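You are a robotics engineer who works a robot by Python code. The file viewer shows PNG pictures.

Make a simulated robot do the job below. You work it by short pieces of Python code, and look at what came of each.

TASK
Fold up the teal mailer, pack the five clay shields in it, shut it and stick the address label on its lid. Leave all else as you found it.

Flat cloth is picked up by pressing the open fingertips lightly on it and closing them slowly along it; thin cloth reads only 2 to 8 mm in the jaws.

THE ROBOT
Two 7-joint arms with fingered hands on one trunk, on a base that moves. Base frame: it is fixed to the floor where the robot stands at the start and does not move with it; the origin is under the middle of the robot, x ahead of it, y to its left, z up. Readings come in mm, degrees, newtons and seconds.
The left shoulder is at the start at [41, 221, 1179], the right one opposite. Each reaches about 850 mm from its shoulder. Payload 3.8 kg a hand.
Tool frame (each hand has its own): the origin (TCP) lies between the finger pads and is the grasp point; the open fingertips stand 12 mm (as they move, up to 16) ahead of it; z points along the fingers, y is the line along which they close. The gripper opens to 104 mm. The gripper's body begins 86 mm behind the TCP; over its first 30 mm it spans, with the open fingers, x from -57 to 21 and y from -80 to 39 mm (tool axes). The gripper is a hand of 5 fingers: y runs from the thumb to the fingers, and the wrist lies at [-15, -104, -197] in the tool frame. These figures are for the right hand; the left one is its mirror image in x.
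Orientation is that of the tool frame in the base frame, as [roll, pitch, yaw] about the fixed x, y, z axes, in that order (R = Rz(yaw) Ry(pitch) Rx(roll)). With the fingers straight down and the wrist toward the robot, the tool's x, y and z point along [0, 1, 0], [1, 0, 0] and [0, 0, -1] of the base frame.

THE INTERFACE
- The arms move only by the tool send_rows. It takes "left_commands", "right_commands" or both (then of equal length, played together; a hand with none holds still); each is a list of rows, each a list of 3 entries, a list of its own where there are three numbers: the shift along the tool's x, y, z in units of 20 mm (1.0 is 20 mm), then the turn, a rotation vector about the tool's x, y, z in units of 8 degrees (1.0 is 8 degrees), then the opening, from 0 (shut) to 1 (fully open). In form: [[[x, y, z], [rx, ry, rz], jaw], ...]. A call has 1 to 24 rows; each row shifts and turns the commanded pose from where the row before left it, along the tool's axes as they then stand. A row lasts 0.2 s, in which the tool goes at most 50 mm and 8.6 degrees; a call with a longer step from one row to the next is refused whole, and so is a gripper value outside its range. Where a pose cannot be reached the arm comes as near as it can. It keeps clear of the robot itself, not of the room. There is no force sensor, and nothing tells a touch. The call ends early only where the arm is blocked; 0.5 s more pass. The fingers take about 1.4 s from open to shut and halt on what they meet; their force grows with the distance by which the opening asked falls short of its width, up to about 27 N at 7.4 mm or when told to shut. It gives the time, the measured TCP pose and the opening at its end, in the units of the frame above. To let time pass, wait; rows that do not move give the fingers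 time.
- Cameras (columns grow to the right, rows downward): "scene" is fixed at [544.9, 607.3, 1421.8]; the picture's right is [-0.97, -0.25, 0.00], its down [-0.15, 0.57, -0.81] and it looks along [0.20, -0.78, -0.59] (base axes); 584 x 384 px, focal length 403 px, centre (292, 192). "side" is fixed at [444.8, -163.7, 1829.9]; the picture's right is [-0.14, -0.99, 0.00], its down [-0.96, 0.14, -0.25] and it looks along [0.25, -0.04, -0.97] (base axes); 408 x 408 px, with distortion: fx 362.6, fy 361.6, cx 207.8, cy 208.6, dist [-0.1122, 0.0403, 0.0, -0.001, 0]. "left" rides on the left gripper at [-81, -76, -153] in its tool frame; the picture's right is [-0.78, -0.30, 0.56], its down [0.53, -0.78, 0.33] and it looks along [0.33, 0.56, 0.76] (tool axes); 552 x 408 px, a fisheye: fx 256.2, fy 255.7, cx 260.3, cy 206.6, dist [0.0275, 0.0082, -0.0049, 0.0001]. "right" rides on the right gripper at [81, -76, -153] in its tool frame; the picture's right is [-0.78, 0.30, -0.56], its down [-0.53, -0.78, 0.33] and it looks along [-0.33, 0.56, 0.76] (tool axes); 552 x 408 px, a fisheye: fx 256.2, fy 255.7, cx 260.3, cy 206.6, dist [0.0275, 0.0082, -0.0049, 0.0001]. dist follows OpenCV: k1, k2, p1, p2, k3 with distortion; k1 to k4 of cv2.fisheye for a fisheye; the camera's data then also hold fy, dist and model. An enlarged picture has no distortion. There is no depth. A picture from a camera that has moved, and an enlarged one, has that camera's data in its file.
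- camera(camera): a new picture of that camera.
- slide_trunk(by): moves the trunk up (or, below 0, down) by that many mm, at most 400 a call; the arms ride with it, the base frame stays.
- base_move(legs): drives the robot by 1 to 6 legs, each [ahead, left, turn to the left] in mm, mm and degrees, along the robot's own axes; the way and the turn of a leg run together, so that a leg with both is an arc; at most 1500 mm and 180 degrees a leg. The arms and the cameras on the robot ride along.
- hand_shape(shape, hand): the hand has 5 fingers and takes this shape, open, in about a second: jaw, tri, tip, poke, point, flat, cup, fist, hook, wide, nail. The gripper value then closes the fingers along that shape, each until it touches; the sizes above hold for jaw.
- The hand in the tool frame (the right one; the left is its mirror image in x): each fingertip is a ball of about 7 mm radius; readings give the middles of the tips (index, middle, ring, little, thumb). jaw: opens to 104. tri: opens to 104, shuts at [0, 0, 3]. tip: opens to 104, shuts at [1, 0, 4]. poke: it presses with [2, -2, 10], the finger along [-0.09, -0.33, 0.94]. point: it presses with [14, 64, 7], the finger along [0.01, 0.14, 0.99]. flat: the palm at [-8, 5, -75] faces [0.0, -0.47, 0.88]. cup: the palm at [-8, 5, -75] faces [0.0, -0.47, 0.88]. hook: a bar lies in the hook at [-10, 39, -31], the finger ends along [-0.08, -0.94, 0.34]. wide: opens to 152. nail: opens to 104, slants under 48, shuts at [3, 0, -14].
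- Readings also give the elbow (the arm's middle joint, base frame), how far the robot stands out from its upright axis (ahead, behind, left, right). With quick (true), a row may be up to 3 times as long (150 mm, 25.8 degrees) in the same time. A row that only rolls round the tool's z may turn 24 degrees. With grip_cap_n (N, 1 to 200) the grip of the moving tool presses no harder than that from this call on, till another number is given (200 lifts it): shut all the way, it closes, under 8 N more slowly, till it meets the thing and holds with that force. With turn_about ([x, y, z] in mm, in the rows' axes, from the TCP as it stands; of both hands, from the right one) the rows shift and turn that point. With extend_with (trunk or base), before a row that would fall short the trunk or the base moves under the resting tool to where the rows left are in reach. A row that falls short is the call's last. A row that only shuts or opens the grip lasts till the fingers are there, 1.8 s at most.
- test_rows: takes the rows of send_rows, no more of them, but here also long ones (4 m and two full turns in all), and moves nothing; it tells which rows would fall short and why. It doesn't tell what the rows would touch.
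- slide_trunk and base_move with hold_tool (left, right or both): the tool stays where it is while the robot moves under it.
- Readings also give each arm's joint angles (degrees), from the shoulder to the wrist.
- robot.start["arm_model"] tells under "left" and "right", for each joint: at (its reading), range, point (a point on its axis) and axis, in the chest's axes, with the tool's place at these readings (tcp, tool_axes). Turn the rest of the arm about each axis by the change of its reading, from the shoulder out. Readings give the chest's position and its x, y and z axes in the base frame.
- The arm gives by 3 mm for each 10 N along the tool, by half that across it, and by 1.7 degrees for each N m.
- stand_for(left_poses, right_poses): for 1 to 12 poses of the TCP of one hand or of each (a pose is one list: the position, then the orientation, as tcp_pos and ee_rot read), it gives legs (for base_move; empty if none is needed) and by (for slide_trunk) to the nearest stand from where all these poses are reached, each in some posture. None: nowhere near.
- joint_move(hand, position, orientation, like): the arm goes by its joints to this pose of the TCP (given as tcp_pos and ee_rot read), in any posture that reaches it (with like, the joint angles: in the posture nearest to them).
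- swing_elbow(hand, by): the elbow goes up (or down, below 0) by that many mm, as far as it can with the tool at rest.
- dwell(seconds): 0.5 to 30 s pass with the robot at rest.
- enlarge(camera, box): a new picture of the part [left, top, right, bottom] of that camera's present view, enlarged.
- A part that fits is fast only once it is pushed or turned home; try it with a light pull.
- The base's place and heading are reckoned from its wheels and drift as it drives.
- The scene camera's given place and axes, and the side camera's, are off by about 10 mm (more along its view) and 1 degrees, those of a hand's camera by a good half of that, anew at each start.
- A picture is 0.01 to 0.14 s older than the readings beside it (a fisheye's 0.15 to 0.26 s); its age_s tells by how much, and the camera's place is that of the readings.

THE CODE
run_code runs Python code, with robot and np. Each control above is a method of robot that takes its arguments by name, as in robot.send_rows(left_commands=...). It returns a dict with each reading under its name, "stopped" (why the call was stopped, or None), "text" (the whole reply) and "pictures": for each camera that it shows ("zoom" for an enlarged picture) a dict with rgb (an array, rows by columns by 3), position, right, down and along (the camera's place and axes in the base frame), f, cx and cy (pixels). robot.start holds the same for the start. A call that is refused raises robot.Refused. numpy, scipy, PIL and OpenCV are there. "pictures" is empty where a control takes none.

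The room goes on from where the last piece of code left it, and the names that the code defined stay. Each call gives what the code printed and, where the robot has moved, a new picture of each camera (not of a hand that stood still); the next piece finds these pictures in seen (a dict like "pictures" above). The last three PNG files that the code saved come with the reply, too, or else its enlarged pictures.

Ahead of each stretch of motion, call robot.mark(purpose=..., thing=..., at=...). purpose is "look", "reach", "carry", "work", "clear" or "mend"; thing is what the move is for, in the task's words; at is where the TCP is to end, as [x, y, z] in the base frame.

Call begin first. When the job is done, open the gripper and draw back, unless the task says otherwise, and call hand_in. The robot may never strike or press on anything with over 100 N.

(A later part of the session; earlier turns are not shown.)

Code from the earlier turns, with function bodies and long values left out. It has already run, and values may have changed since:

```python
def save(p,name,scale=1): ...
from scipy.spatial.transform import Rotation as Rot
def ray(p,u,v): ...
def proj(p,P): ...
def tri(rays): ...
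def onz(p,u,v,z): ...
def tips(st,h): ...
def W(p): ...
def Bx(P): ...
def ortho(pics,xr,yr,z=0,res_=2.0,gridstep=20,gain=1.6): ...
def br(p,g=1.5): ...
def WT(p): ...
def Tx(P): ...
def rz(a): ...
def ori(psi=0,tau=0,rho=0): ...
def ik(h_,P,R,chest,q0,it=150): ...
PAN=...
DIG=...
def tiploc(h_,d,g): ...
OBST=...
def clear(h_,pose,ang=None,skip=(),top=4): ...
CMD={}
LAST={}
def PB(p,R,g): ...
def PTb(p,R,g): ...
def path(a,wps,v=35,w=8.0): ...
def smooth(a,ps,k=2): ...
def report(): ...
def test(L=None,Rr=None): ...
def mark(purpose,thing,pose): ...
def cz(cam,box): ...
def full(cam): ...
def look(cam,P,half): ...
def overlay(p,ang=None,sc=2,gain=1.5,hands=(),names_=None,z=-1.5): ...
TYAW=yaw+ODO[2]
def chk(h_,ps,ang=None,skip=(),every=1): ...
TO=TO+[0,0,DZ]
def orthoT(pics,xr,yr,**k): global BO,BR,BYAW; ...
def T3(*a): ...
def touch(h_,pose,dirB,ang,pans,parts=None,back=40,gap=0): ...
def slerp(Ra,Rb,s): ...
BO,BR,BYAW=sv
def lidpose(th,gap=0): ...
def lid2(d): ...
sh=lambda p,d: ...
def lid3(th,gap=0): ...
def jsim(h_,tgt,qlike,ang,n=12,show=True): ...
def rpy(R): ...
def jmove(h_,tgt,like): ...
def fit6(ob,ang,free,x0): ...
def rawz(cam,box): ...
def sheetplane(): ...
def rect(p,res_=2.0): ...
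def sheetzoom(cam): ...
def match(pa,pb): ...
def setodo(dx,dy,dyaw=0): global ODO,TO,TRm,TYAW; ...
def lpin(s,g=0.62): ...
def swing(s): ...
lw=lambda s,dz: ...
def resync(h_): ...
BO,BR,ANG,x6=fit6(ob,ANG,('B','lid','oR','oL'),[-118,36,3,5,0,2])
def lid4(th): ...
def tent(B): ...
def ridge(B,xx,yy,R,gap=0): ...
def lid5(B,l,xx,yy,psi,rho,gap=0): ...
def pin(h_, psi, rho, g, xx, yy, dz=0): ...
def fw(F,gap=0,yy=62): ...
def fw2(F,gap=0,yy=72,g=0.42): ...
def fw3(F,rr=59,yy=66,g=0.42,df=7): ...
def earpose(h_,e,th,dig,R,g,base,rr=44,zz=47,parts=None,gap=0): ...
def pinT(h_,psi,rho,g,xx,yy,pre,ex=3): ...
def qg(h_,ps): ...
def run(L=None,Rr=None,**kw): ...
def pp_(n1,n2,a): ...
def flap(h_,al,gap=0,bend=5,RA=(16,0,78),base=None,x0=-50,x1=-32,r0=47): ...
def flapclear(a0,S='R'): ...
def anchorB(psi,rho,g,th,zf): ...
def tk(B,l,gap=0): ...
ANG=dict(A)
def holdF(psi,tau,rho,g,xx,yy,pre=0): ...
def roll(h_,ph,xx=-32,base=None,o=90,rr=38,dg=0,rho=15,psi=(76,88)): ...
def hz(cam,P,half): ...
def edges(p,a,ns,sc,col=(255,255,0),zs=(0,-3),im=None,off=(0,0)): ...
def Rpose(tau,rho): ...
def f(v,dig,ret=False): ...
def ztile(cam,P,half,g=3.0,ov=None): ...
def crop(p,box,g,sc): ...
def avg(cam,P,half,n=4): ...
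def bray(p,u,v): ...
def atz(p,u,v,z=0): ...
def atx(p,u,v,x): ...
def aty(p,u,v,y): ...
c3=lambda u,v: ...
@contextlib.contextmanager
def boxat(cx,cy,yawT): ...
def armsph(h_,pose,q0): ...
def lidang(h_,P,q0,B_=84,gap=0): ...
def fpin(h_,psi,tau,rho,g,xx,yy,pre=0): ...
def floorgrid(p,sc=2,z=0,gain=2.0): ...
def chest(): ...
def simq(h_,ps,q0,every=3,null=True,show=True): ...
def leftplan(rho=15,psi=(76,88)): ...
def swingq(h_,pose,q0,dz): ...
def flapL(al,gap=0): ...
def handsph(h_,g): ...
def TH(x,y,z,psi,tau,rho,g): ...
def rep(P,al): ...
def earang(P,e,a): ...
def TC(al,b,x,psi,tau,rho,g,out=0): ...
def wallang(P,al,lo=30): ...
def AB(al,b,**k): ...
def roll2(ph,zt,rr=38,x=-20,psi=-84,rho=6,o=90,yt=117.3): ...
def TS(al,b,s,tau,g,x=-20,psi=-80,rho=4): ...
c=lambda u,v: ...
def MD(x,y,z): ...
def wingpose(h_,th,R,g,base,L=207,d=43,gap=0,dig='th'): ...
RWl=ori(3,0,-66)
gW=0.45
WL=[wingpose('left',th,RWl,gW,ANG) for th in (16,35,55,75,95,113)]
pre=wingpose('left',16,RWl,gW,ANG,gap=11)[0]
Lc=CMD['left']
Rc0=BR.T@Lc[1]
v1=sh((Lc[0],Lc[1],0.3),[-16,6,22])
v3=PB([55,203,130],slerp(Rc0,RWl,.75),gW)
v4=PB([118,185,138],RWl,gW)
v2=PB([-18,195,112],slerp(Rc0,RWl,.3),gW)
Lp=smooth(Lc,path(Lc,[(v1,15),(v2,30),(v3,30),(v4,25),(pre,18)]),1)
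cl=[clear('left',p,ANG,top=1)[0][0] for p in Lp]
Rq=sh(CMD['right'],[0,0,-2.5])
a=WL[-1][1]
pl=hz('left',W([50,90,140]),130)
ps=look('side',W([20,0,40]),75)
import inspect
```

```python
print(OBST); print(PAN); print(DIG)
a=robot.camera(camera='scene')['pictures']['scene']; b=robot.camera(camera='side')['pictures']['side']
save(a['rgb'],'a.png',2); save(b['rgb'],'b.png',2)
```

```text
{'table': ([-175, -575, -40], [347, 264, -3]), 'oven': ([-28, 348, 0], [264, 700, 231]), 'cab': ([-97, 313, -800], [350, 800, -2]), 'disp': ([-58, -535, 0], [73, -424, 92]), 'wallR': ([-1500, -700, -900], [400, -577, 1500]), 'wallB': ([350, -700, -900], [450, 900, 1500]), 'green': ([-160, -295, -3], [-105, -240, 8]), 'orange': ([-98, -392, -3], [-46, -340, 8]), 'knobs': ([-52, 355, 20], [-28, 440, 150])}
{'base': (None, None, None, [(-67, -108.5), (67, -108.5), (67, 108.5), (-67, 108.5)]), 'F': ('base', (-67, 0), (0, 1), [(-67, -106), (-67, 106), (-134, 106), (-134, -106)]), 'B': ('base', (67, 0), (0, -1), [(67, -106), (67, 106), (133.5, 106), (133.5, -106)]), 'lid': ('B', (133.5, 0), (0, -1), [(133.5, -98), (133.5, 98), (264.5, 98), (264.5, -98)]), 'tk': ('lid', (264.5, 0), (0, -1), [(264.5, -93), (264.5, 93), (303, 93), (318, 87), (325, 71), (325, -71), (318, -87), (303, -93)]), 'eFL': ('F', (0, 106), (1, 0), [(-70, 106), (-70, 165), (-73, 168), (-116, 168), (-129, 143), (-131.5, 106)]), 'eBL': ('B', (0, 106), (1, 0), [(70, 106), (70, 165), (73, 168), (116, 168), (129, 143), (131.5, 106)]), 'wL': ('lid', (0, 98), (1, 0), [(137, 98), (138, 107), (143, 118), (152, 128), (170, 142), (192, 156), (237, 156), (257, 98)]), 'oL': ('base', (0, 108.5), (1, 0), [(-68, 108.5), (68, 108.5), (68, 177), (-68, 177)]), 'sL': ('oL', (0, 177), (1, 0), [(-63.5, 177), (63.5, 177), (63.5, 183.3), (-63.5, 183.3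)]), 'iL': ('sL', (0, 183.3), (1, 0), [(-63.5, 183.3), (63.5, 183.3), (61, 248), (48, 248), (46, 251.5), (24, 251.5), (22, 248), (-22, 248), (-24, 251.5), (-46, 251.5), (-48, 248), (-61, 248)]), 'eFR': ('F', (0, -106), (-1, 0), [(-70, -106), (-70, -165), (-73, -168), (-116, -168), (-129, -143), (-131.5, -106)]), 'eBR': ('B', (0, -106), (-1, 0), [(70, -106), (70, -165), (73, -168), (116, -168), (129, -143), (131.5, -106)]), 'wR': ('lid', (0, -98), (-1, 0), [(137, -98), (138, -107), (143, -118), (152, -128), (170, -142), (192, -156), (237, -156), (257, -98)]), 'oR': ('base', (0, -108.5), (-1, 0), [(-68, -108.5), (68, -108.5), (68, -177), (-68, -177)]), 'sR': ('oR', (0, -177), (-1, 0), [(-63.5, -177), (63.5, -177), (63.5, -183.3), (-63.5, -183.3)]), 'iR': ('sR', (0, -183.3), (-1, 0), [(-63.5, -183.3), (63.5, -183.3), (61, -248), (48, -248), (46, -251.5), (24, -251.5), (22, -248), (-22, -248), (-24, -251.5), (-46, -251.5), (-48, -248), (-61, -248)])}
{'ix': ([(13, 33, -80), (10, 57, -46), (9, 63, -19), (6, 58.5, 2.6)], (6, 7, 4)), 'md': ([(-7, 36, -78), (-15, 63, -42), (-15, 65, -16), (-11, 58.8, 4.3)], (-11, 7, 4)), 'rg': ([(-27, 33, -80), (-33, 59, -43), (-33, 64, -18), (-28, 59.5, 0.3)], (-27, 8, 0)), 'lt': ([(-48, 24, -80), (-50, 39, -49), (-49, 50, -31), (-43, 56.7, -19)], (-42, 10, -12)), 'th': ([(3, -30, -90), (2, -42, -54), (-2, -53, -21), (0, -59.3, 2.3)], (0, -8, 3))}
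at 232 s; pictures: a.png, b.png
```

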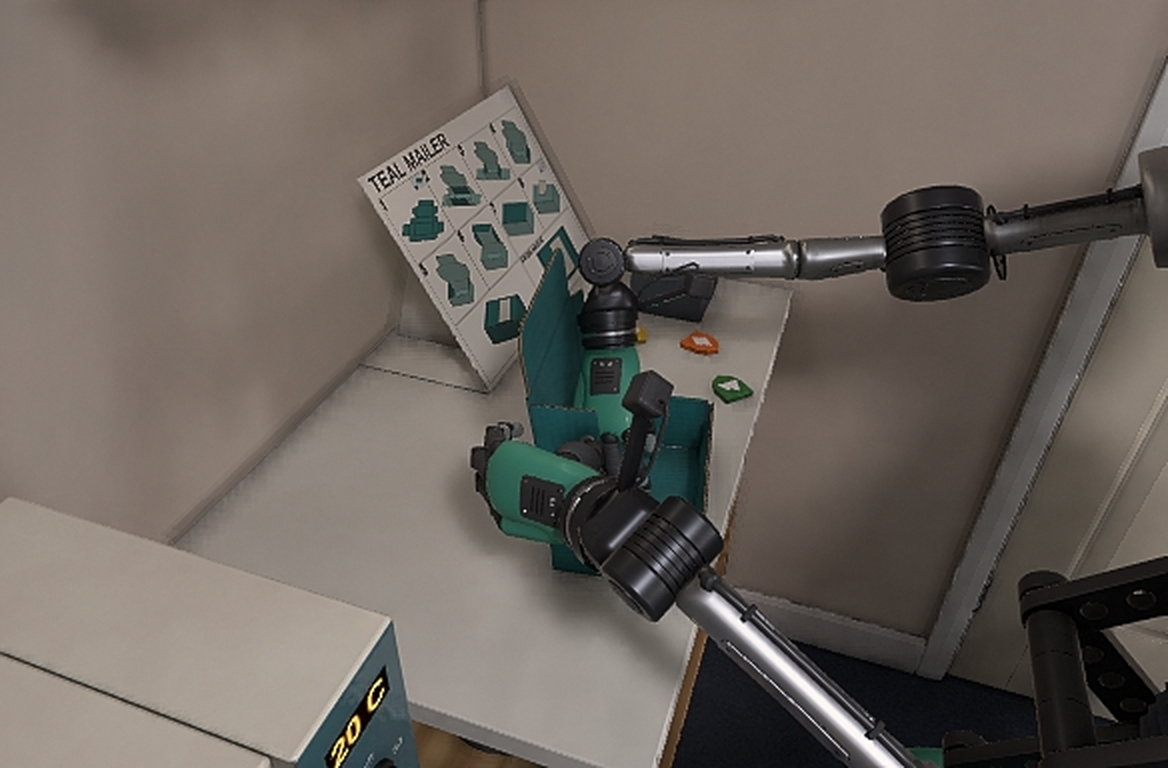

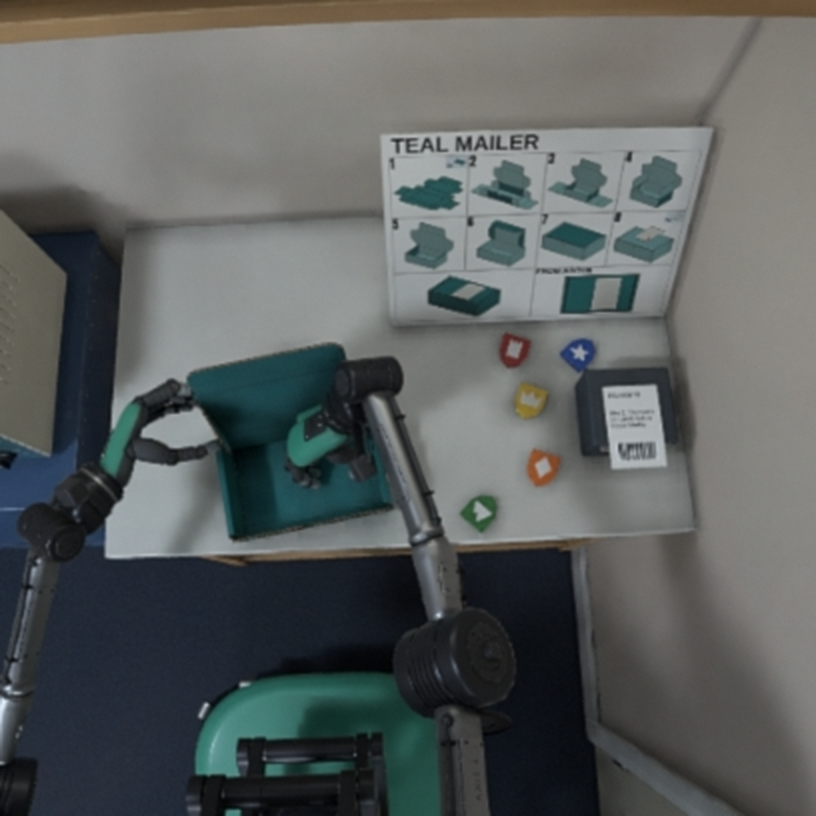

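```python
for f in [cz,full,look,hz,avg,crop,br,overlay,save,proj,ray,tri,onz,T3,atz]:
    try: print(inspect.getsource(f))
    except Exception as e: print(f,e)
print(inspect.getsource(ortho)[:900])
print('WL' in globals(), [np.round(Bx(p[0])) for p in WL])
```

```text
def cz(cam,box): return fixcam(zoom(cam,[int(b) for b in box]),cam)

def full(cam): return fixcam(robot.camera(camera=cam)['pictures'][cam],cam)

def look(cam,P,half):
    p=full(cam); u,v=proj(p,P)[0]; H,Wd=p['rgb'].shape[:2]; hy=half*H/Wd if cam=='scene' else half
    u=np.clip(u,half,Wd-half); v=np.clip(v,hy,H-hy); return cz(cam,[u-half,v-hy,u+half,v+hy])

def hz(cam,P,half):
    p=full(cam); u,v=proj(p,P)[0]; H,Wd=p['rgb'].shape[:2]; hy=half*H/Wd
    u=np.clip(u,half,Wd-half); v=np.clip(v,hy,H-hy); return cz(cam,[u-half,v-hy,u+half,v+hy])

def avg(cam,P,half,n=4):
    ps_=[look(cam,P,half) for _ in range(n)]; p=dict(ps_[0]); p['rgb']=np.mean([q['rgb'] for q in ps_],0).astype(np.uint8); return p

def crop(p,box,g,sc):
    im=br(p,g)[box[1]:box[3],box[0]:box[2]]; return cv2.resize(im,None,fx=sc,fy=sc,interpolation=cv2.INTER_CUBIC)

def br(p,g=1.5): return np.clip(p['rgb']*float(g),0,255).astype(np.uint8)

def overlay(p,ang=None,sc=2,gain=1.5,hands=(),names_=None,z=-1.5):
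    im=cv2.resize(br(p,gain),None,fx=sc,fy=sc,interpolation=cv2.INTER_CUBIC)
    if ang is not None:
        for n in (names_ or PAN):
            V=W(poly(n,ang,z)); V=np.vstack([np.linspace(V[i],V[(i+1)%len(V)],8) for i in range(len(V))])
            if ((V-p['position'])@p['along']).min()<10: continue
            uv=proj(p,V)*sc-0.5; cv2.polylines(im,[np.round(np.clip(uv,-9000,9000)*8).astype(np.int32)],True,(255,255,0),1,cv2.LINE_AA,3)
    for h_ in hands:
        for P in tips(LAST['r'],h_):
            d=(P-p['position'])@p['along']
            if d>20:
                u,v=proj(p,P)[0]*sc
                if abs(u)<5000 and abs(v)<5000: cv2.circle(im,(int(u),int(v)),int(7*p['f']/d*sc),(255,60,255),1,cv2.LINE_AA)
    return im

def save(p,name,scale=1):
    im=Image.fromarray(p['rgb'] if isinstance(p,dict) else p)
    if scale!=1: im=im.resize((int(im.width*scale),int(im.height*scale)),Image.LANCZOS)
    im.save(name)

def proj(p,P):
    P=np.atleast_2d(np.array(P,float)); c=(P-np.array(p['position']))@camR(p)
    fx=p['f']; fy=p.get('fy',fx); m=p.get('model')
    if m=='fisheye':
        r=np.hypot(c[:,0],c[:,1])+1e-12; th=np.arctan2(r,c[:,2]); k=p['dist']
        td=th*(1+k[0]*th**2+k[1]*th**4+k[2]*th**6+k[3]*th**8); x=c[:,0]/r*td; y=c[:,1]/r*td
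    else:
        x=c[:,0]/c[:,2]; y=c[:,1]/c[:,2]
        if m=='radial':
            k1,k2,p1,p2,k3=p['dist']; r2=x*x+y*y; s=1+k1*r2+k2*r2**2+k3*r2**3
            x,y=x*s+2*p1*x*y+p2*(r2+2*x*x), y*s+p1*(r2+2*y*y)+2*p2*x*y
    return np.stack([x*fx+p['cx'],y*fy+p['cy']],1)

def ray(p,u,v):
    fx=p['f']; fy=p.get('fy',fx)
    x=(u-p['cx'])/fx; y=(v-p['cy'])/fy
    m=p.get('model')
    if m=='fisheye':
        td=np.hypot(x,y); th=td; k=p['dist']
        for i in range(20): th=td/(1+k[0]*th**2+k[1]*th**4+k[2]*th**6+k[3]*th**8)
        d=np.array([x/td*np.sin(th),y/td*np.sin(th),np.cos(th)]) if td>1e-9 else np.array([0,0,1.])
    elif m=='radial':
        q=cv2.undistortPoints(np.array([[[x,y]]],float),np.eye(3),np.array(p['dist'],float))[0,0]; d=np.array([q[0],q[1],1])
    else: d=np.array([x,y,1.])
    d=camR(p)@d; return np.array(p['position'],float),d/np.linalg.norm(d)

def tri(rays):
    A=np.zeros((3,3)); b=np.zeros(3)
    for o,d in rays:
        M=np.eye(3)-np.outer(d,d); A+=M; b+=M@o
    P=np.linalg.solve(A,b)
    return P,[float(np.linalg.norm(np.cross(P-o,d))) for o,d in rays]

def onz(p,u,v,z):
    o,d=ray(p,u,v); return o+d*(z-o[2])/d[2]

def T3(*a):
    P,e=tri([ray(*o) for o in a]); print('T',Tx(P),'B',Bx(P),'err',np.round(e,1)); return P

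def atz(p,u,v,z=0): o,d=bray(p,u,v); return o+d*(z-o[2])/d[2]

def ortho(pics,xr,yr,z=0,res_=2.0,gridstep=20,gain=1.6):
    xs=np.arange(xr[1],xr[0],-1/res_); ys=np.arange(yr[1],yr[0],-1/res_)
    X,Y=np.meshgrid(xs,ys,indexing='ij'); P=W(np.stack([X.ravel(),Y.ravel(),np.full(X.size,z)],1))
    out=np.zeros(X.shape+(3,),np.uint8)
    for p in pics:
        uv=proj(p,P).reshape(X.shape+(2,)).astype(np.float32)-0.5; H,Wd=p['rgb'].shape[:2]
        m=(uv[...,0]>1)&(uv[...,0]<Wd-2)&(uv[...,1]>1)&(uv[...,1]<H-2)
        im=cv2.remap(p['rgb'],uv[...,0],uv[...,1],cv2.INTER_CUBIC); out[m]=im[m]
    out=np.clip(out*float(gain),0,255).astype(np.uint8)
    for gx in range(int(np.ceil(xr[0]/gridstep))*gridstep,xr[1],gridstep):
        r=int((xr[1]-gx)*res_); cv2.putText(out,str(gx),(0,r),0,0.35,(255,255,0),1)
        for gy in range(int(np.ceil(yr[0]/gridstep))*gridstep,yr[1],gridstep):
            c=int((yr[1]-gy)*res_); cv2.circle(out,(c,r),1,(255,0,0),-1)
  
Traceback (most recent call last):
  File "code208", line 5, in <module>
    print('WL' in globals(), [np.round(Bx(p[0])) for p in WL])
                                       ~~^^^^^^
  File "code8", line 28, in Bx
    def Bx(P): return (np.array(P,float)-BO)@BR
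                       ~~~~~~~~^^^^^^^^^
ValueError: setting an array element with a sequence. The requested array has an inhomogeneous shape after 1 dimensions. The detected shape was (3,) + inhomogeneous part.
at 232 s; pictures: none, as the robot has not moved
```

```python
print([(np.round(Bx(p[0][0])),p[1]) if len(p)==2 else np.round(Bx(p[0])) for p in WL])
S0={'red':(110,-340),'blue':(100,-435),'yellow':(30,-357),'orange':(-72,-366),'green':(-133,-268)}
ZS={k:avg('side',WT([*v,4]),34,3) for k,v in S0.items()}
ims=[orthoT([ZS[k]],(v[0]-40,v[0]+40),(v[1]-40,v[1]+40),z=6,res_=5,gridstep=10,gain=1.5) for k,v in S0.items()]
save(np.vstack([np.hstack(ims[:3]),np.hstack(ims[3:]+[ims[0]*0])]),'a.png')
ZC={k:avg('scene',WT([*S0[k],4]),36,3) for k in ('orange','green')}
save(np.hstack([br(ZC['orange'],1.3),br(ZC['green'],1.3)]),'b.png',1.3)
p=cz('side',[190,60,360,170]); save(br(p,1.4),'c.png',2)
```

```text
[(array([112., 146., 139.]), {'B': 83, 'lid': -0.8, 'wL': 16, 'wR': -1.0, 'eBL': 90, 'eBR': 90, 'F': 85.1, 'eFR': 90, 'oR': 90, 'sR': 90, 'iR': 90, 'eFL': 90, 'oL': 90, 'sL': 88, 'iL': 92}), (array([ 98., 142., 141.]), {'B': 83, 'lid': -0.8, 'wL': 35, 'wR': -1.0, 'eBL': 90, 'eBR': 90, 'F': 85.1, 'eFR': 90, 'oR': 90, 'sR': 90, 'iR': 90, 'eFL': 90, 'oL': 90, 'sL': 88, 'iL': 92}), (array([ 86., 134., 143.]), {'B': 83, 'lid': -0.8, 'wL': 55, 'wR': -1.0, 'eBL': 90, 'eBR': 90, 'F': 85.1, 'eFR': 90, 'oR': 90, 'sR': 90, 'iR': 90, 'eFL': 90, 'oL': 90, 'sL': 88, 'iL': 92}), (array([ 77., 121., 144.]), {'B': 83, 'lid': -0.8, 'wL': 75, 'wR': -1.0, 'eBL': 90, 'eBR': 90, 'F': 85.1, 'eFR': 90, 'oR': 90, 'sR': 90, 'iR': 90, 'eFL': 90, 'oL': 90, 'sL': 88, 'iL': 92}), (array([ 73., 107., 144.]), {'B': 83, 'lid': -0.8, 'wL': 95, 'wR': -1.0, 'eBL': 90, 'eBR': 90, 'F': 85.1, 'eFR': 90, 'oR':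 90, 'sR': 90, 'iR': 90, 'eFL': 90, 'oL': 90, 'sL': 88, 'iL': 92}), (array([ 73.,  93., 144.]), {'B': 83, 'lid': -0.8, 'wL': 113, 'wR': -1.0, 'eBL': 90, 'eBR': 90, 'F': 85.1, 'eFR': 90, 'oR': 90, 'sR': 90, 'iR': 90, 'eFL': 90, 'oL': 90, 'sL': 88, 'iL': 92})]
at 232 s; pictures: a.png, b.png, c.png
```

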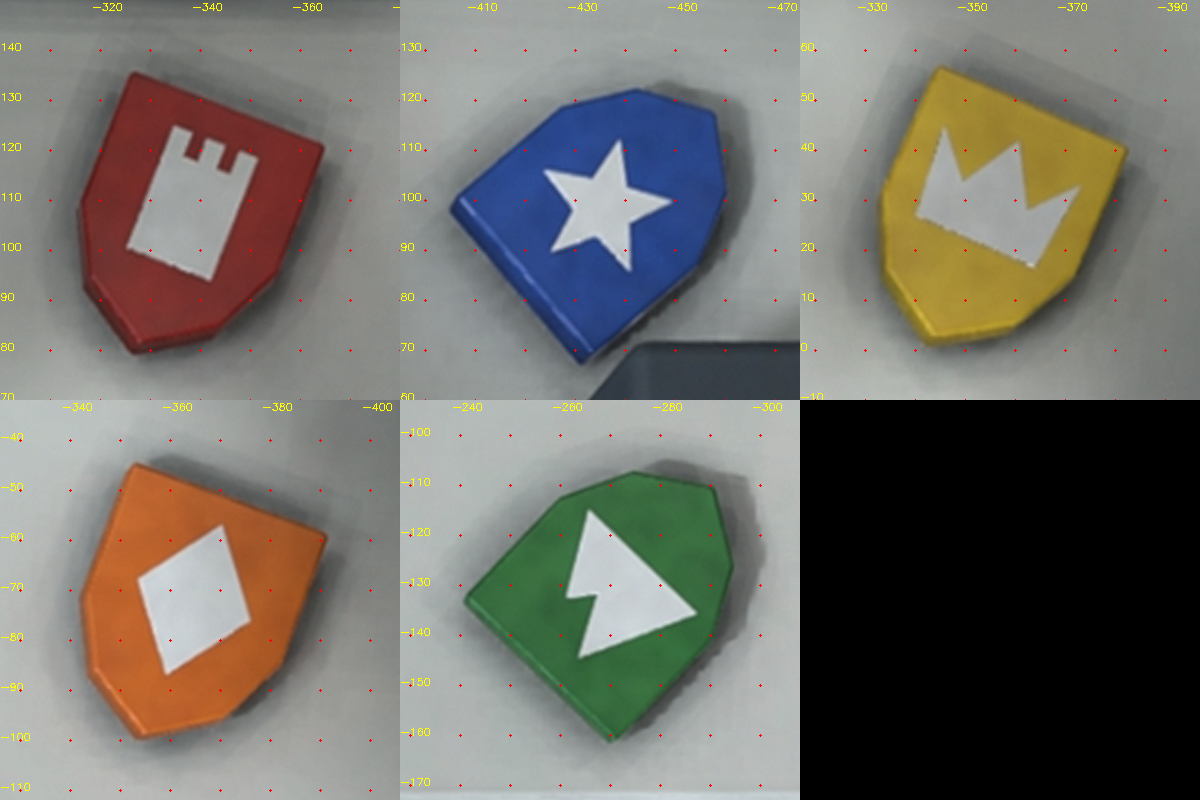

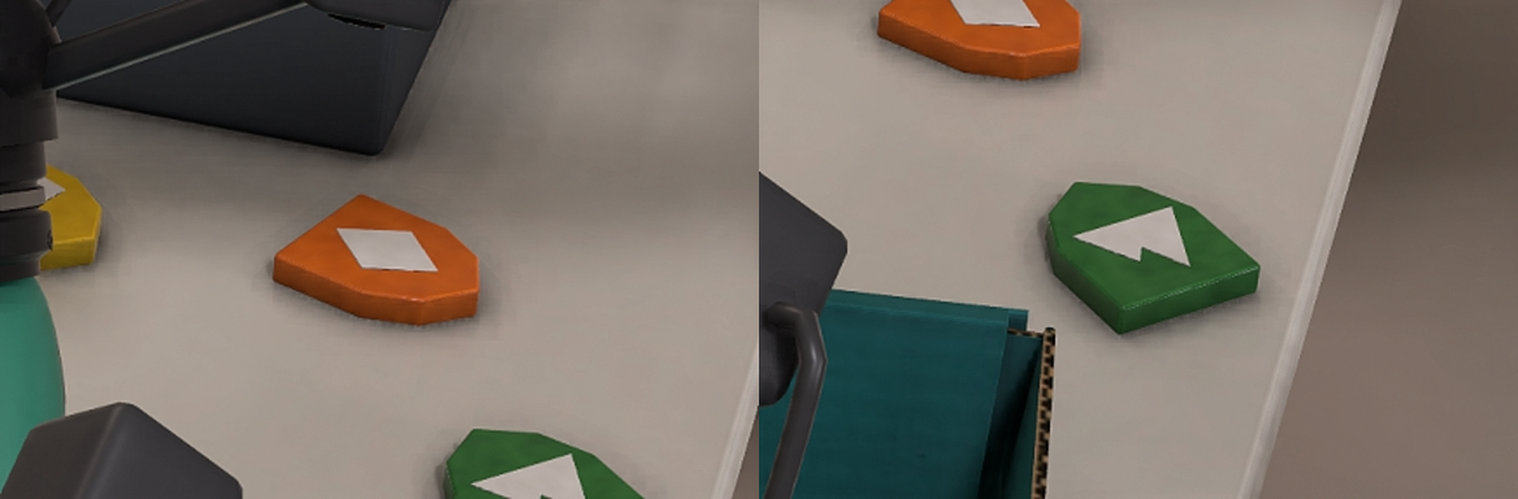

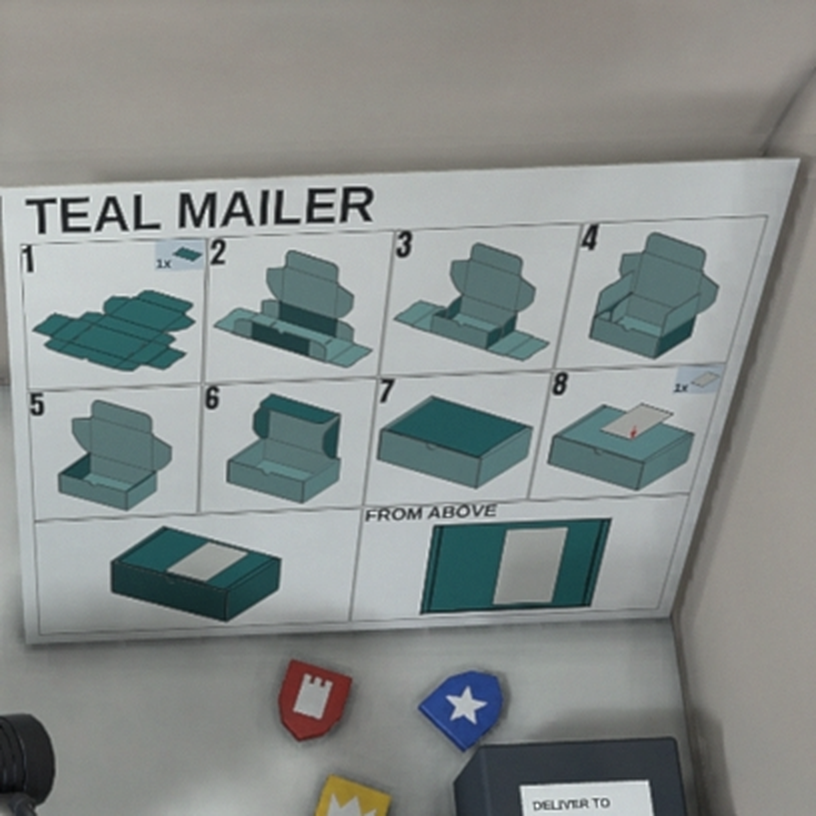

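```python
SH={'red':((135.6,-326.4),(120.6,-364.8),(80.4,-327)),'blue':((100.6,-406.6),(68.8,-433),(117.6,-457.8)),'yellow':((56.8,-344.6),(40,-382.6),(2,-343.4)),'orange':((-44.6,-352.8),(-59.4,-391.4),(-99,-354.4)),'green':((-132.4,-241.2),(-160.6,-270.8),(-110.6,-290.8))}
pg=ZC['green']; po=ZC['orange']; print(pg['rgb'].shape, Tx(ZS['red']['position']),Tx(pg['position']))
def T2(p,uv,k,xy): 
    u,v=proj(ZS[k],WT([*xy,6]))[0]; return T3((p,*uv),(ZS[k],u,v))
off=po['rgb'].shape[1]
A1=T2(pg,(1122/1.3-off,306/1.3),'green',SH['green'][0]); A2=T2(pg,(1258/1.3-off,265/1.3),'green',SH['green'][1])
A3=T2(po,(274/1.3,258/1.3),'orange',SH['orange'][0]); A4=T2(po,(359/1.3,195/1.3),'orange',SH['orange'][1])
for P,p,uv in((A1,pg,(1122/1.3-off,333/1.3)),(A2,pg,(1257/1.3-off,291/1.3)),(A3,po,(274/1.3,281/1.3))):
    t=min(np.arange(4,20,.1),key=lambda t:np.linalg.norm(proj(p,P-[0,0,t])[0]-uv)); print('thick',t)
sa=avg('side',WT([0,-480,60]),40,3); sb=avg('scene',WT([0,-470,50]),45,3)
save(br(sa,1.6),'a.png',2); save(br(sb,2.2),'b.png',2)
```

```text
(384, 584, 3) [-253.9 -172.3 1024.3] [-224.9  597.7  608.3]
T [-132.4 -241.2    6.3] B [ -90.1 -200.     6.3] err [0. 0.]
T [-160.6 -270.8    5.8] B [-122.6 -224.9    5.8] err [0. 0.]
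T [ -44.4 -353.1    4.5] B [ -20.8 -324.5    4.5] err [0.1 0.1]
T [ -59.  -391.6    5. ] B [ -41.3 -360.2    5. ] err [0.3 0.3]
thick 7.999999999999986
thick 7.7999999999999865
thick 7.199999999999989
at 232 s; pictures: a.png, b.png
```

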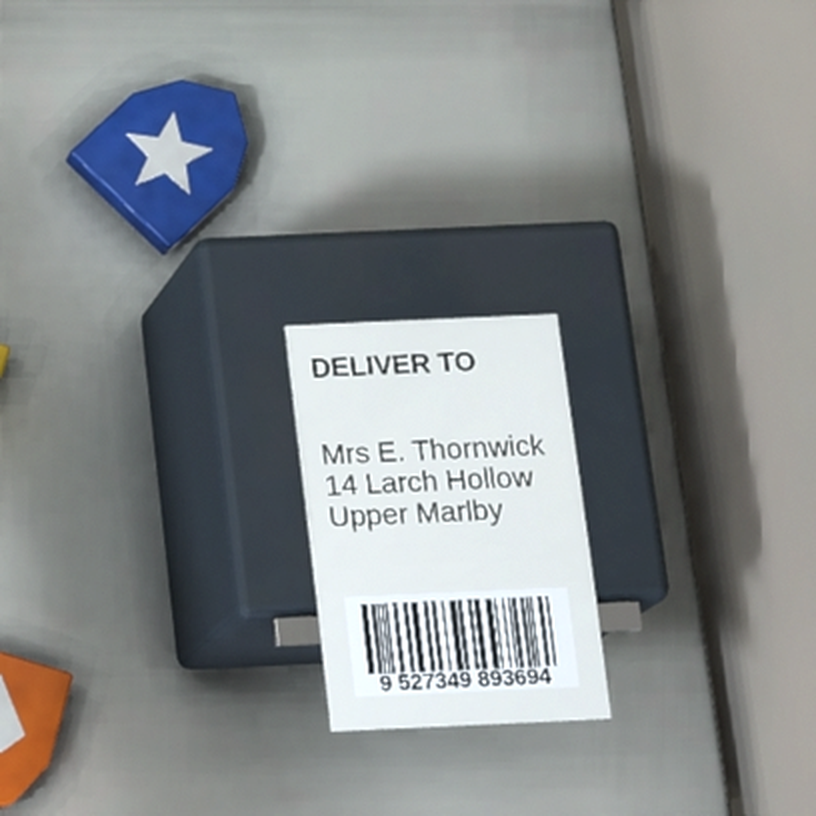

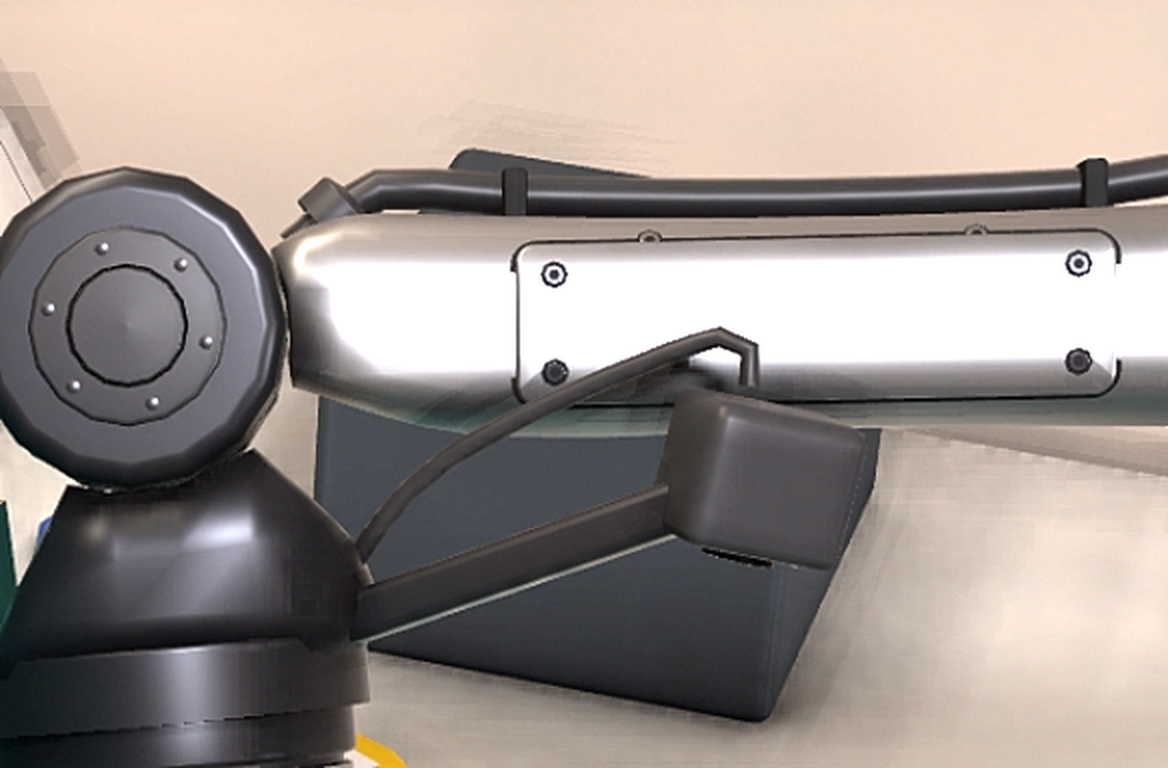

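```python
zt=TO[2]
bb=onz(sa,143/2,317/2,zt-3); bf=onz(sa,178/2,668/2,zt-3); print(Tx(bb),Tx(bf))
for P,uv in((bb,(203,240)),(bf,(240,620))):
    t=min(np.arange(20,160,.5),key=lambda t:np.linalg.norm(proj(sa,P+[0,0,t])[0]*2-uv)); print('h',t,proj(sa,P+[0,0,t])[0]*2)
T3((sa,615/2,222/2),(sb,462/2,150/2)); T3((sa,178/2,668/2),(sb,770/2,720/2))
for z in (80,90,100):
    print(z,[np.round(Tx(onz(sa,u/2,v/2,zt+z))[:2]) for u,v in((203,240),(615,222),(240,620),(668,597),(284,325),(557,313),(331,732),(611,718),(274,632),(641,616))])
print(np.array(LAST['r']['right_fingertips']), np.array(LAST['r']['left_fingertips']))
```

```text
[  50.9 -425.1   -3. ] [ -56.6 -424.4   -3. ]
h 75.0 [200.5 238.2]
h 71.5 [236.7 615.9]
T [  50.7 -542.4   70.4] B [  43.1 -526.4   70.4] err [0.1 0.1]
T [ -58.  -423.6    0.3] B [ -45.5 -391.9    0.3] err [0.7 0.7]
80 [array([  48., -424.]), array([  48., -539.]), array([ -60., -422.]), array([ -59., -539.]), array([  22., -443.]), array([  22., -519.]), array([ -92., -443.]), array([ -92., -519.]), array([ -64., -431.]), array([ -64., -531.])]
90 [array([  45., -421.]), array([  45., -535.]), array([ -62., -419.]), array([ -61., -535.]), array([  19., -440.]), array([  19., -515.]), array([ -94., -440.]), array([ -93., -515.]), array([ -66., -428.]), array([ -66., -527.])]
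100 [array([  41., -418.]), array([  41., -531.]), array([ -64., -417.]), array([ -63., -531.]), array([  16., -438.]), array([  16., -512.]), array([ -95., -437.]), array([ -95., -511.]), array([ -68., -425.]), array([ -68., -523.])]
[[  6.8  27.7   3.7]
 [-11.2  28.1   4. ]
 [-26.3  28.4  -0.7]
 [-41.8  30.3 -11.4]
 [  0.2 -29.4   3.2]] [[ -5.9  30.1   4. ]
 [ 11.1  31.1   3.8]
 [ 27.7  30.9   0.7]
 [ 43.3  33.5 -11.6]
 [ -0.3 -35.4   2.3]]
at 232 s; pictures: none, as the robot has not moved
```

```python
OBST['disp']=([-64,-544,0],[53,-423,74]); OBST['label']=([-91,-523,69],[25,-444,77]); OBST.pop('green'); OBST.pop('orange')
def shf(k):
    a,b,t=[np.array(x,float) for x in SH[k]]; m=(a+b)/2; w=(a-b)/np.linalg.norm(a-b); u=np.array([-w[1],w[0]]); u*=np.sign(u@(t-m)); u=u+(t-m)/np.linalg.norm(t-m); u/=np.linalg.norm(u); return m,u
def shgrasp(k,z=6.6,g=0.55,s=14.5):
    m,u=shf(k); psi=(np.degrees(np.arctan2(u[1],u[0]))+90)%180; R=ori(psi,0,0)
    c=np.r_[m+u*s,z]+R[:,0]*2.2; return PTb(c,R,g),psi
up=lambda p,dz,g=None:(p[0]+[0,0,dz],p[1],p[2] if g is None else g)
G={k:shgrasp(k) for k in SH}
for k in G: print(k,round(G[k][1],1),np.round(Tx(G[k][0][0]),1),clear('right',G[k][0],None,('table',),3),np.round(ik('right',*G[k][0][:2],chest(),[50,0,0,60,0,-60,0])[0]),[round(x,1) for x in ik('right',*G[k][0][:2],chest(),[50,0,0,60,0,-60,0])[1:3]])
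RL=BR.T@CMD['left'][1]
Lw=[WL[4][0],WL[3][0],WL[2][0],WL[1][0],PB([92,170,142],RL,0.45),PB([55,215,150],RL,0.45)]
Lp=path(CMD['left'],[(Lw[0],14),(Lw[1],15),(Lw[2],16),(Lw[3],16),(Lw[4],30),(Lw[5],32)])
chk('left',Lp,dict(ANG,wL=50))
c=CMD['right']; print(Bx(c[0]),np.round(Bx(c[0]+c[1]@tiploc('right','md',.4)),1),np.round(Bx(tips(LAST['r'],'right')),1))
print(np.degrees(Rot.from_matrix((BR.T@c[1])@ori(81,-12,17.5).T).as_rotvec()))
```

```text
red 68.7 [ 112.5 -339.5    6.6] [(-4.8, 'sheet', 'lt2'), (51.7, 'disp', 'th0'), (86.0, 'label', 'th0')] [ 67.  20.  -5.  25.  49. -73. -90.] [np.float64(73.9), np.float64(12.2)]
blue 40.3 [  92.7 -429.2    6.6] [(-5.3, 'disp', 'th0'), (8.4, 'sheet', 'rg1'), (22.1, 'label', 'th0')] [ 67.  25.  -0.  23.  46. -69. -73.] [np.float64(76.4), np.float64(3.8)]
yellow 66.3 [  33.1 -356.9    6.6] [(18.5, 'disp', 'th0'), (39.3, 'label', 'th0'), (64.7, 'sheet', 'lt2')] [ 70.  23.  -3.  18.  48. -83. -94.] [np.float64(42.9), np.float64(2.2)]
orange 69.2 [ -67.6 -366.2    6.6] [(13.4, 'disp', 'th0'), (29.3, 'label', 'th0'), (68.3, 'wallR', 'wrist')] [ 54.  45. -36.  49.  92. -79. -83.] [np.float64(0.0), np.float64(0.0)]
green 46.1 [-137.6 -264.5    6.6] [(120.1, 'disp', 'palm'), (124.5, 'label', 'palm'), (187.1, 'wallR', 'wrist')] [ 20.  55. -20.  99.  75. -60. -32.] [np.float64(0.0), np.float64(0.0)]
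0 [ 73. 107. 144.] [(-7.5, 'wL', 'th1'), (8.7, 'lid', 'ix2'), (38.0, 'tk', 'ix2')]
1 [ 75. 114. 144.] [(-8.9, 'wL', 'th1'), (13.7, 'lid', 'ix2'), (41.9, 'tk', 'ix2')]
2 [ 77. 121. 144.] [(-10.1, 'wL', 'th2'), (19.9, 'lid', 'ix2'), (46.0, 'tk', 'ix2')]
3 [ 86. 134. 143.] [(-3.8, 'wL', 'th2'), (35.0, 'lid', 'ix2'), (56.1, 'tk', 'ix2')]
4 [ 98. 142. 141.] [(10.8, 'wL', 'th2'), (35.3, 'lid', 'th2'), (66.7, 'tk', 'th2')]
5 [ 92. 170. 142.] [(28.2, 'wL', 'th2'), (56.4, 'oven', 'flange'), (58.0, 'knobs', 'flange')]
6 [ 73. 192. 146.] [(44.7, 'wL', 'th2'), (56.3, 'knobs', 'flange'), (60.2, 'oven', 'flange')]
7 [ 55. 215. 150.] [(50.5, 'knobs', 'palm'), (51.4, 'oven', 'palm'), (69.2, 'wL', 'th2')]
[ -6.7 -43.1  12.1] [  4.5 -18.2  -0.6] [[-10.3 -12.4  13.4]
 [  6.8 -14.3   8.1]
 [ 22.6 -15.1   8.3]
 [ 40.6 -13.5  13.7]
 [ -8.1 -69.2  22.3]]
[ 0.  -0.   0.9]
at 232 s; pictures: none, as the robot has not moved
```

```python
def vchest(dx,dy,dth,dz=0):
    x,y,h=LAST['r']['robot x, y, heading']; cp,cR=chest(); o=np.array([x,y,0]); Rd=rz(dth)
    return o+rz(h)@[dx,dy,0]+Rd@(cp-o)+[0,0,dz],Rd@cR
print('TYAW',TYAW,'BYAW',BYAW)
g2={}
m,u=shf('blue'); Rb_=ori(np.degrees(np.arctan2(u[1],u[0])),0,0); g2['blueL']=PTb(np.r_[m+u*24,6.6]+Rb_[:,0]*2.2,Rb_,0.62)
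print('blueL',clear('right',g2['blueL'],None,('table',),3))
PS={**{k:G[k][0] for k in G},**g2,'boxR':PB([0,-38,12],ori(0,0,0),.5),'boxL':PB([0,50,12],ori(0,0,0),.5),'boxup':PB([-50,0,110],ori(0,0,0),.5)}
pinL=fpin('left',-81,-12,-16,0.4,-8,18,7.5)
for st in [(0,0,0,0),(120,0,0,0),(150,0,0,0),(150,-40,0,0),(120,0,12,0),(120,-40,12,0),(150,-40,10,0),(150,-40,10,-80)]:
    ch=vchest(*st); print(st)
    for k,P in PS.items():
        q,e1,e2,pts=ik('right',P[0],P[1],ch,[40,30,-20,80,40,-60,-30]); print('   ',k,np.round(q),round(e1),np.round(Tx(pts[3])))
    q,e1,e2,pts=ik('left',pinL[0],pinL[1],ch,[40,30,-20,80,40,-60,30]); print('   pinL',np.round(q),round(e1),np.round(Tx(pts[3])))
```

```text
TYAW -5.332252472453057 BYAW 3.7722532132787725
blueL [(12.8, 'disp', 'th0'), (15.6, 'sheet', 'ix2'), (34.5, 'label', 'palm')]
(0, 0, 0, 0)
    red [ 68.  25. -28.  25.  71. -68. -88.] 71 [-334. -308.  273.]
    blue [ 68.  29. -22.  23.  65. -66. -71.] 81 [-343. -330.  275.]
    yellow [ 78.  23. -23.   3.  66. -78. -98.] 44 [-317. -301.  319.]
    orange [ 54.  45. -37.  49.  93. -79. -83.] 0 [-408. -394.  247.]
    green [ 21.  57. -23.  99.  76. -57. -32.] 0 [-516. -437.  219.]
    blueL [ 70.  16.  -3.  18. -15. -53.  44.] 30 [-320. -278.  279.]
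    boxR [ 45.  30. -52.  96.  24. -70.  41.] 0 [-407. -325.  179.]
    boxL [ 52.  21. -64.  92.  21. -73.  52.] 0 [-374. -279.  189.]
    boxup [ 72.  40. -75. 114.  40. -78.  63.] 0 [-364. -367.  283.]
   pinL [ 69.  12. -69.  55.  87. -74. -34.] 0 [-320.  276.  251.]
(120, 0, 0, 0)
    red [ 76.  24. -30.   6.  75. -80. -99.] 7 [-202. -306.  305.]
    blue [ 54.  41. -23.  40.  78. -69. -66.] 0 [-280. -384.  243.]
    yellow [ 46.  50. -34.  61.  94. -75. -76.] 0 [-320. -413.  238.]
    orange [ 15.  63. -13.  86.  99. -73. -74.] 0 [-418. -456.  242.]
    green [-20.  52.  12. 123.  70. -60. -32.] 0 [-518. -433.  206.]
    blueL [ 38.  27.  -6.  69.   0. -75.  46.] 0 [-302. -329.  169.]
    boxR [ 25.  36. -46. 122.  14. -79.  46.] 0 [-366. -355.  147.]
    boxL [ 27.  21. -52. 117.   3. -86.  48.] 0 [-350. -281.  118.]
    boxup [ 73.  48. -83. 137.  35. -87.  79.] 0 [-264. -395.  291.]
   pinL [ 61.  29. -73.  93.  81. -69. -13.] 0 [-239.  361.  229.]
(150, 0, 0, 0)
    red [ 60.  38. -38.  40.  89. -79. -84.] 0 [-228. -366.  252.]
    blue [ 44.  48. -21.  54.  82. -68. -61.] 0 [-290. -409.  230.]
    yellow [ 37.  55. -29.  71.  95. -74. -73.] 0 [-322. -431.  235.]
    orange [  2.  64.  -2.  93.  99. -72. -73.] 0 [-417. -462.  245.]
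    green [-26.  42.  19. 127.  67. -67. -37.] 0 [-524. -401.  181.]
    blueL [ 31.  29.  -3.  79.   1. -78.  47.] 0 [-301. -338.  154.]
    boxR [ 18.  36. -43. 127.   9. -81.  45.] 0 [-364. -354.  136.]
    boxL [ 16.  16. -47. 122.  -6. -88.  41.] 0 [-368. -260.   96.]
    boxup [ 69.  48. -82. 143.  33. -91.  81.] 0 [-240. -397.  281.]
   pinL [ 60.  32. -74. 100.  79. -68.  -8.] 0 [-218.  374.  226.]
(150, -40, 0, 0)
    red [ 57.  39. -40.  49.  89. -76. -76.] 0 [-237. -408.  241.]
    blue [ 40.  48. -23.  63.  81. -65. -53.] 0 [-301. -451.  223.]
    yellow [ 36.  54. -31.  77.  93. -71. -67.] 0 [-323. -468.  231.]
    orange [  2.  64.  -5.  99.  97. -68. -67.] 0 [-416. -501.  244.]
    green [-25.  48.  11. 131.  62. -61. -26.] 0 [-510. -460.  196.]
    blueL [ 30.  24.  -4.  82.  -3. -81.  49.] 0 [-301. -358.  143.]
    boxR [ 18.  27. -45. 124.   3. -84.  43.] 0 [-358. -352.  115.]
    boxL [ 20.  11. -53. 116.  -8. -89.  45.] 0 [-348. -274.   97.]
    boxup [   6.    0.  -39.  138.  -18. -104.   20.] 0 [-412. -222.   83.]
   pinL [ 58.  39. -72. 104.  81. -68. -12.] 0 [-235.  363.  231.]
(120, 0, 12, 0)
    red [ 48.  51. -26.  45.  92. -78. -83.] 0 [-230. -370.  249.]
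    blue [ 26.  56.  -3.  57.  84. -68. -61.] 0 [-289. -406.  231.]
    yellow [ 14.  61.  -4.  73.  97. -74. -74.] 0 [-321. -426.  238.]
    orange [-20.  54.  29.  94.  94. -78. -74.] 0 [-418. -436.  221.]
    green [-31.  25.  35. 128.  65. -75. -43.] 0 [-525. -350.  154.]
    blueL [ 20.  36.  11.  81.   4. -78.  48.] 0 [-302. -340.  155.]
    boxR [  9.  45. -31. 131.  12. -79.  51.] 0 [-346. -372.  161.]
    boxL [  8.  19. -34. 125.  -6. -88.  41.] 0 [-369. -258.   95.]
    boxup [ 60.  62. -72. 143.  32. -91.  82.] 23 [-238. -398.  286.]
   pinL [ 66.  13. -78.  80.  84. -71. -20.] 0 [-271.  335.  233.]
(120, -40, 12, 0)
    red [ 45.  51. -27.  54.  91. -75. -76.] 0 [-237. -411.  240.]
    blue [ 22.  56.  -3.  66.  83. -65. -53.] 0 [-300. -448.  225.]
    yellow [ 13.  61.  -6.  80.  95. -71. -68.] 0 [-323. -464.  234.]
    orange [-20.  53.  26. 100.  91. -75. -68.] 0 [-420. -473.  216.]
    green [-31.  26.  29. 132.  59. -73. -37.] 0 [-522. -391.  153.]
    blueL [ 21.  28.  12.  85.  -3. -81.  47.] 0 [-299. -348.  137.]
    boxR [ 10.  34. -33. 128.   5. -84.  47.] 0 [-347. -363.  126.]
    boxL [ 12.  14. -38. 120. -10. -89.  42.] 0 [-357. -265.   91.]
    boxup [   3.    2.  -27.  142.  -18. -105.   20.] 0 [-411. -220.   82.]
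   pinL [ 65.  19. -77.  84.  85. -72. -23.] 0 [-283.  323.  234.]
(150, -40, 10, 0)
    red [ 39.  53. -26.  64.  93. -74. -72.] 0 [-239. -432.  235.]
    blue [ 15.  57.  -1.  73.  84. -64. -51.] 0 [-303. -462.  224.]
    yellow [  7.  61.  -3.  86.  95. -69. -66.] 0 [-323. -476.  235.]
    orange [-23.  51.  28. 105.  90. -76. -68.] 0 [-420. -472.  210.]
    green [-33.  22.  29. 136.  58. -74. -39.] 0 [-524. -376.  154.]
    blueL [ 17.  28.  11.  92.  -2. -83.  48.] 0 [-298. -357.  131.]
    boxR [  5.  28. -32. 131.  -1. -85.  42.] 0 [-359. -349.  110.]
    boxL [  7.  10. -40. 123. -16. -89.  39.] 0 [-366. -256.   84.]
    boxup [  -3.   -2.  -32.  143.  -25. -103.   17.] 11 [-423. -207.   83.]
   pinL [ 63.  25. -77.  94.  83. -71. -17.] 0 [-260.  344.  230.]
(150, -40, 10, -80)
    red [ 46.  61. -31.  71.  99. -77. -65.] 0 [-240. -455.  194.]
    blue [ 15.  67.  -0.  80.  90. -67. -43.] 0 [-305. -486.  186.]
    yellow [  6.  69.   3.  92. 101. -73. -59.] 0 [-322. -494.  194.]
    orange [-25.  55.  38. 111.  95. -83. -60.] 0 [-415. -485.  152.]
    green [-33.  31.  38. 143.  67. -80. -28.] 6 [-502. -416.   93.]
    blueL [ 22.  61. -12.  98.  28. -87.  70.] 0 [-288. -467.  163.]
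    boxR [ 54.  55. -67. 138.  29. -89.  75.] 0 [-214. -423.  175.]
    boxL [  11.    0.  -37.  130.  -19. -102.   29.] 0 [-355. -206.    6.]
    boxup [108.  49. -97. 143.  59. -90. 100.] 24 [-157. -390.  336.]
   pinL [ 74.  28. -78. 100.  91. -74. -11.] 0 [-243.  358.  197.]
at 232 s; pictures: none, as the robot has not moved
```

```python
A2=dict(ANG,B=84,lid=26,wL=55)
un=[fpin('right',81,-12,r_,0.4,4.5,-18,pre) for r_,pre in((13,6.5),(7,5),(1,4.5),(-5,4),(-11,4),(-16,3))]
e0_=un[-1]
e1_=(e0_[0]+BR@[-14,0,45],BR@ori(76,-10,-17),0.4)
e2_=(e0_[0]+BR@[-36,-12,92],BR@ori(68,-6,-16),0.4)
e3_=PB([-70,-120,108],ori(52,-2,-8),0.47)
e4_=up(G['green'][0],75); e5_=up(G['green'][0],24)
Rp=un+smooth(un[-1],path(un[-1],[(e1_,20),(e2_,24),(e3_,36),(e4_,36),(e5_,24)]),1)
for i,p in enumerate(Rp): print(i,np.round(Bx(p[0])),clear('right',p,A2,('base','table'),3))
o=simq('right',Rp,LAST['r']['right_joint angles'],3)
print([lidang('right',p,o[i][0])[:3] for i,p in enumerate(Rp[:10])])
test(Lp,None); test(None,Rp)
```

```text
0 [ -8. -43.  13.] [(-31.6, 'lid', 'flange'), (-20.9, 'tk', 'flange'), (-16.4, 'wR', 'flange')]
1 [ -9. -42.  13.] [(-28.0, 'lid', 'flange'), (-27.0, 'tk', 'flange'), (-12.3, 'wR', 'flange')]
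2 [-10. -42.  12.] [(-20.4, 'tk', 'wrist'), (-11.0, 'lid', 'flange'), (1.2, 'wR', 'flange')]
3 [-11. -42.  13.] [(-2.0, 'tk', 'wrist'), (7.3, 'lid', 'flange'), (18.0, 'wR', 'flange')]
4 [-12. -42.  13.] [(19.0, 'tk', 'wrist'), (22.0, 'lid', 'palm'), (23.7, 'iR', 'th2')]
5 [-13. -42.  14.] [(19.5, 'F', 'th0'), (23.9, 'iR', 'th2'), (27.7, 'eFR', 'th2')]
6 [-17. -42.  29.] [(23.7, 'F', 'th0'), (24.0, 'iR', 'th2'), (27.0, 'sR', 'th1')]
7 [-22. -42.  44.] [(24.1, 'iR', 'th2'), (25.0, 'sR', 'th2'), (26.3, 'lid', 'lt0')]
8 [-27. -43.  60.] [(23.3, 'iR', 'th2'), (23.5, 'sR', 'th2'), (25.5, 'lid', 'lt0')]
9 [-34. -46.  75.] [(22.1, 'iR', 'th2'), (22.1, 'sR', 'th2'), (23.6, 'F', 'th2')]
10 [-41. -50.  91.] [(25.6, 'F', 'th2'), (26.0, 'tk', 'lt0'), (26.1, 'lid', 'lt0')]
11 [-49. -58. 103.] [(27.0, 'tk', 'lt0'), (28.6, 'lid', 'lt0'), (31.2, 'F', 'th2')]
12 [-56. -76. 107.] [(29.4, 'tk', 'lt0'), (31.5, 'iR', 'th2'), (31.5, 'oR', 'th2')]
13 [-63. -98. 107.] [(33.0, 'tk', 'lt0'), (33.7, 'F', 'ix2'), (34.9, 'iR', 'md2')]
14 [ -70. -121.  106.] [(26.7, 'iR', 'ix2'), (26.7, 'sR', 'ix2'), (27.5, 'oR', 'md2')]
15 [ -77. -146.  101.] [(22.7, 'oR', 'ix2'), (22.7, 'sR', 'ix2'), (25.1, 'iR', 'ix2')]
16 [ -84. -171.   95.] [(34.0, 'oR', 'ix2'), (34.0, 'sR', 'ix2'), (37.7, 'F', 'ix2')]
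17 [ -92. -197.   88.] [(53.3, 'oR', 'ix2'), (53.4, 'sR', 'ix2'), (56.8, 'F', 'ix2')]
18 [ -97. -216.   79.] [(67.7, 'oR', 'ix1'), (67.8, 'sR', 'ix1'), (70.8, 'F', 'ix1')]
19 [ -99. -222.   65.] [(70.7, 'oR', 'ix1'), (70.9, 'sR', 'ix1'), (73.6, 'F', 'ix1')]
20 [ -99. -222.   48.] [(68.9, 'oR', 'ix1'), (69.0, 'sR', 'ix1'), (71.8, 'F', 'ix1')]
21 [ -99. -222.   31.] [(67.2, 'oR', 'ix0'), (67.3, 'sR', 'ix0'), (70.0, 'F', 'ix0')]
0 [ -8. -43.  13.] [ 66.  12. -50.  44.  75. -91. -65.] dq 11 e 0 elb [-325. -236.  246.]
3 [-11. -42.  13.] [ 60.  28. -59.  75.  75. -74. -56.] dq 8 e 0 elb [-358. -315.  230.]
6 [-17. -42.  29.] [ 58.  37. -61.  91.  67. -64. -48.] dq 3 e 0 elb [-381. -353.  232.]
9 [-34. -46.  75.] [ 60.  43. -60. 101.  68. -65. -38.] dq 3 e 0 elb [-390. -378.  250.]
12 [-56. -76. 107.] [ 60.  51. -57. 108.  72. -64. -28.] dq 4 e 0 elb [-415. -412.  269.]
15 [ -77. -146.  101.] [ 54.  63. -53. 109.  80. -59. -22.] dq 4 e 0 elb [-461. -449.  287.]
18 [ -97. -216.   79.] [ 47.  72. -50. 105.  89. -52. -25.] dq 3 e 0 elb [-501. -470.  305.]
21 [ -99. -222.   31.] [ 41.  70. -50. 101.  88. -47. -28.] dq 2 e 0 elb [-502. -466.  288.]
[(np.float64(4.0), 'lid', 'flange'), (np.float64(13.0), 'lid', 'flange'), (np.float64(21.0), 'tk', 'flange'), (np.float64(28.0), 'tk', 'flange'), (np.float64(30.0), 'tk', 'flange'), (np.float64(30.0), 'lid', 'palm'), (np.float64(30.0), 'lid', 'palm'), (np.float64(30.0), 'lid', 'palm'), (np.float64(30.0), 'lid', 'palm'), (np.float64(30.0), 'lid', 'lt0')]
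left 8 every row is in reach
left fingertips at the last pose, as now bent (base frame): [[708.0, 172.0, 960.0], [708.0, 179.0, 945.0], [707.0, 189.0, 931.0], [707.0, 207.0, 922.0], [643.0, 168.0, 955.0]]
right 22 every row is in reach
right fingertips at the last pose, as now bent (base frame): [[570.0, -249.0, 832.0], [581.0, -262.0, 832.0], [592.0, -274.0, 836.0], [604.0, -283.0, 848.0], [531.0, -290.0, 833.0]]
at 232 s; pictures: scene, side
```

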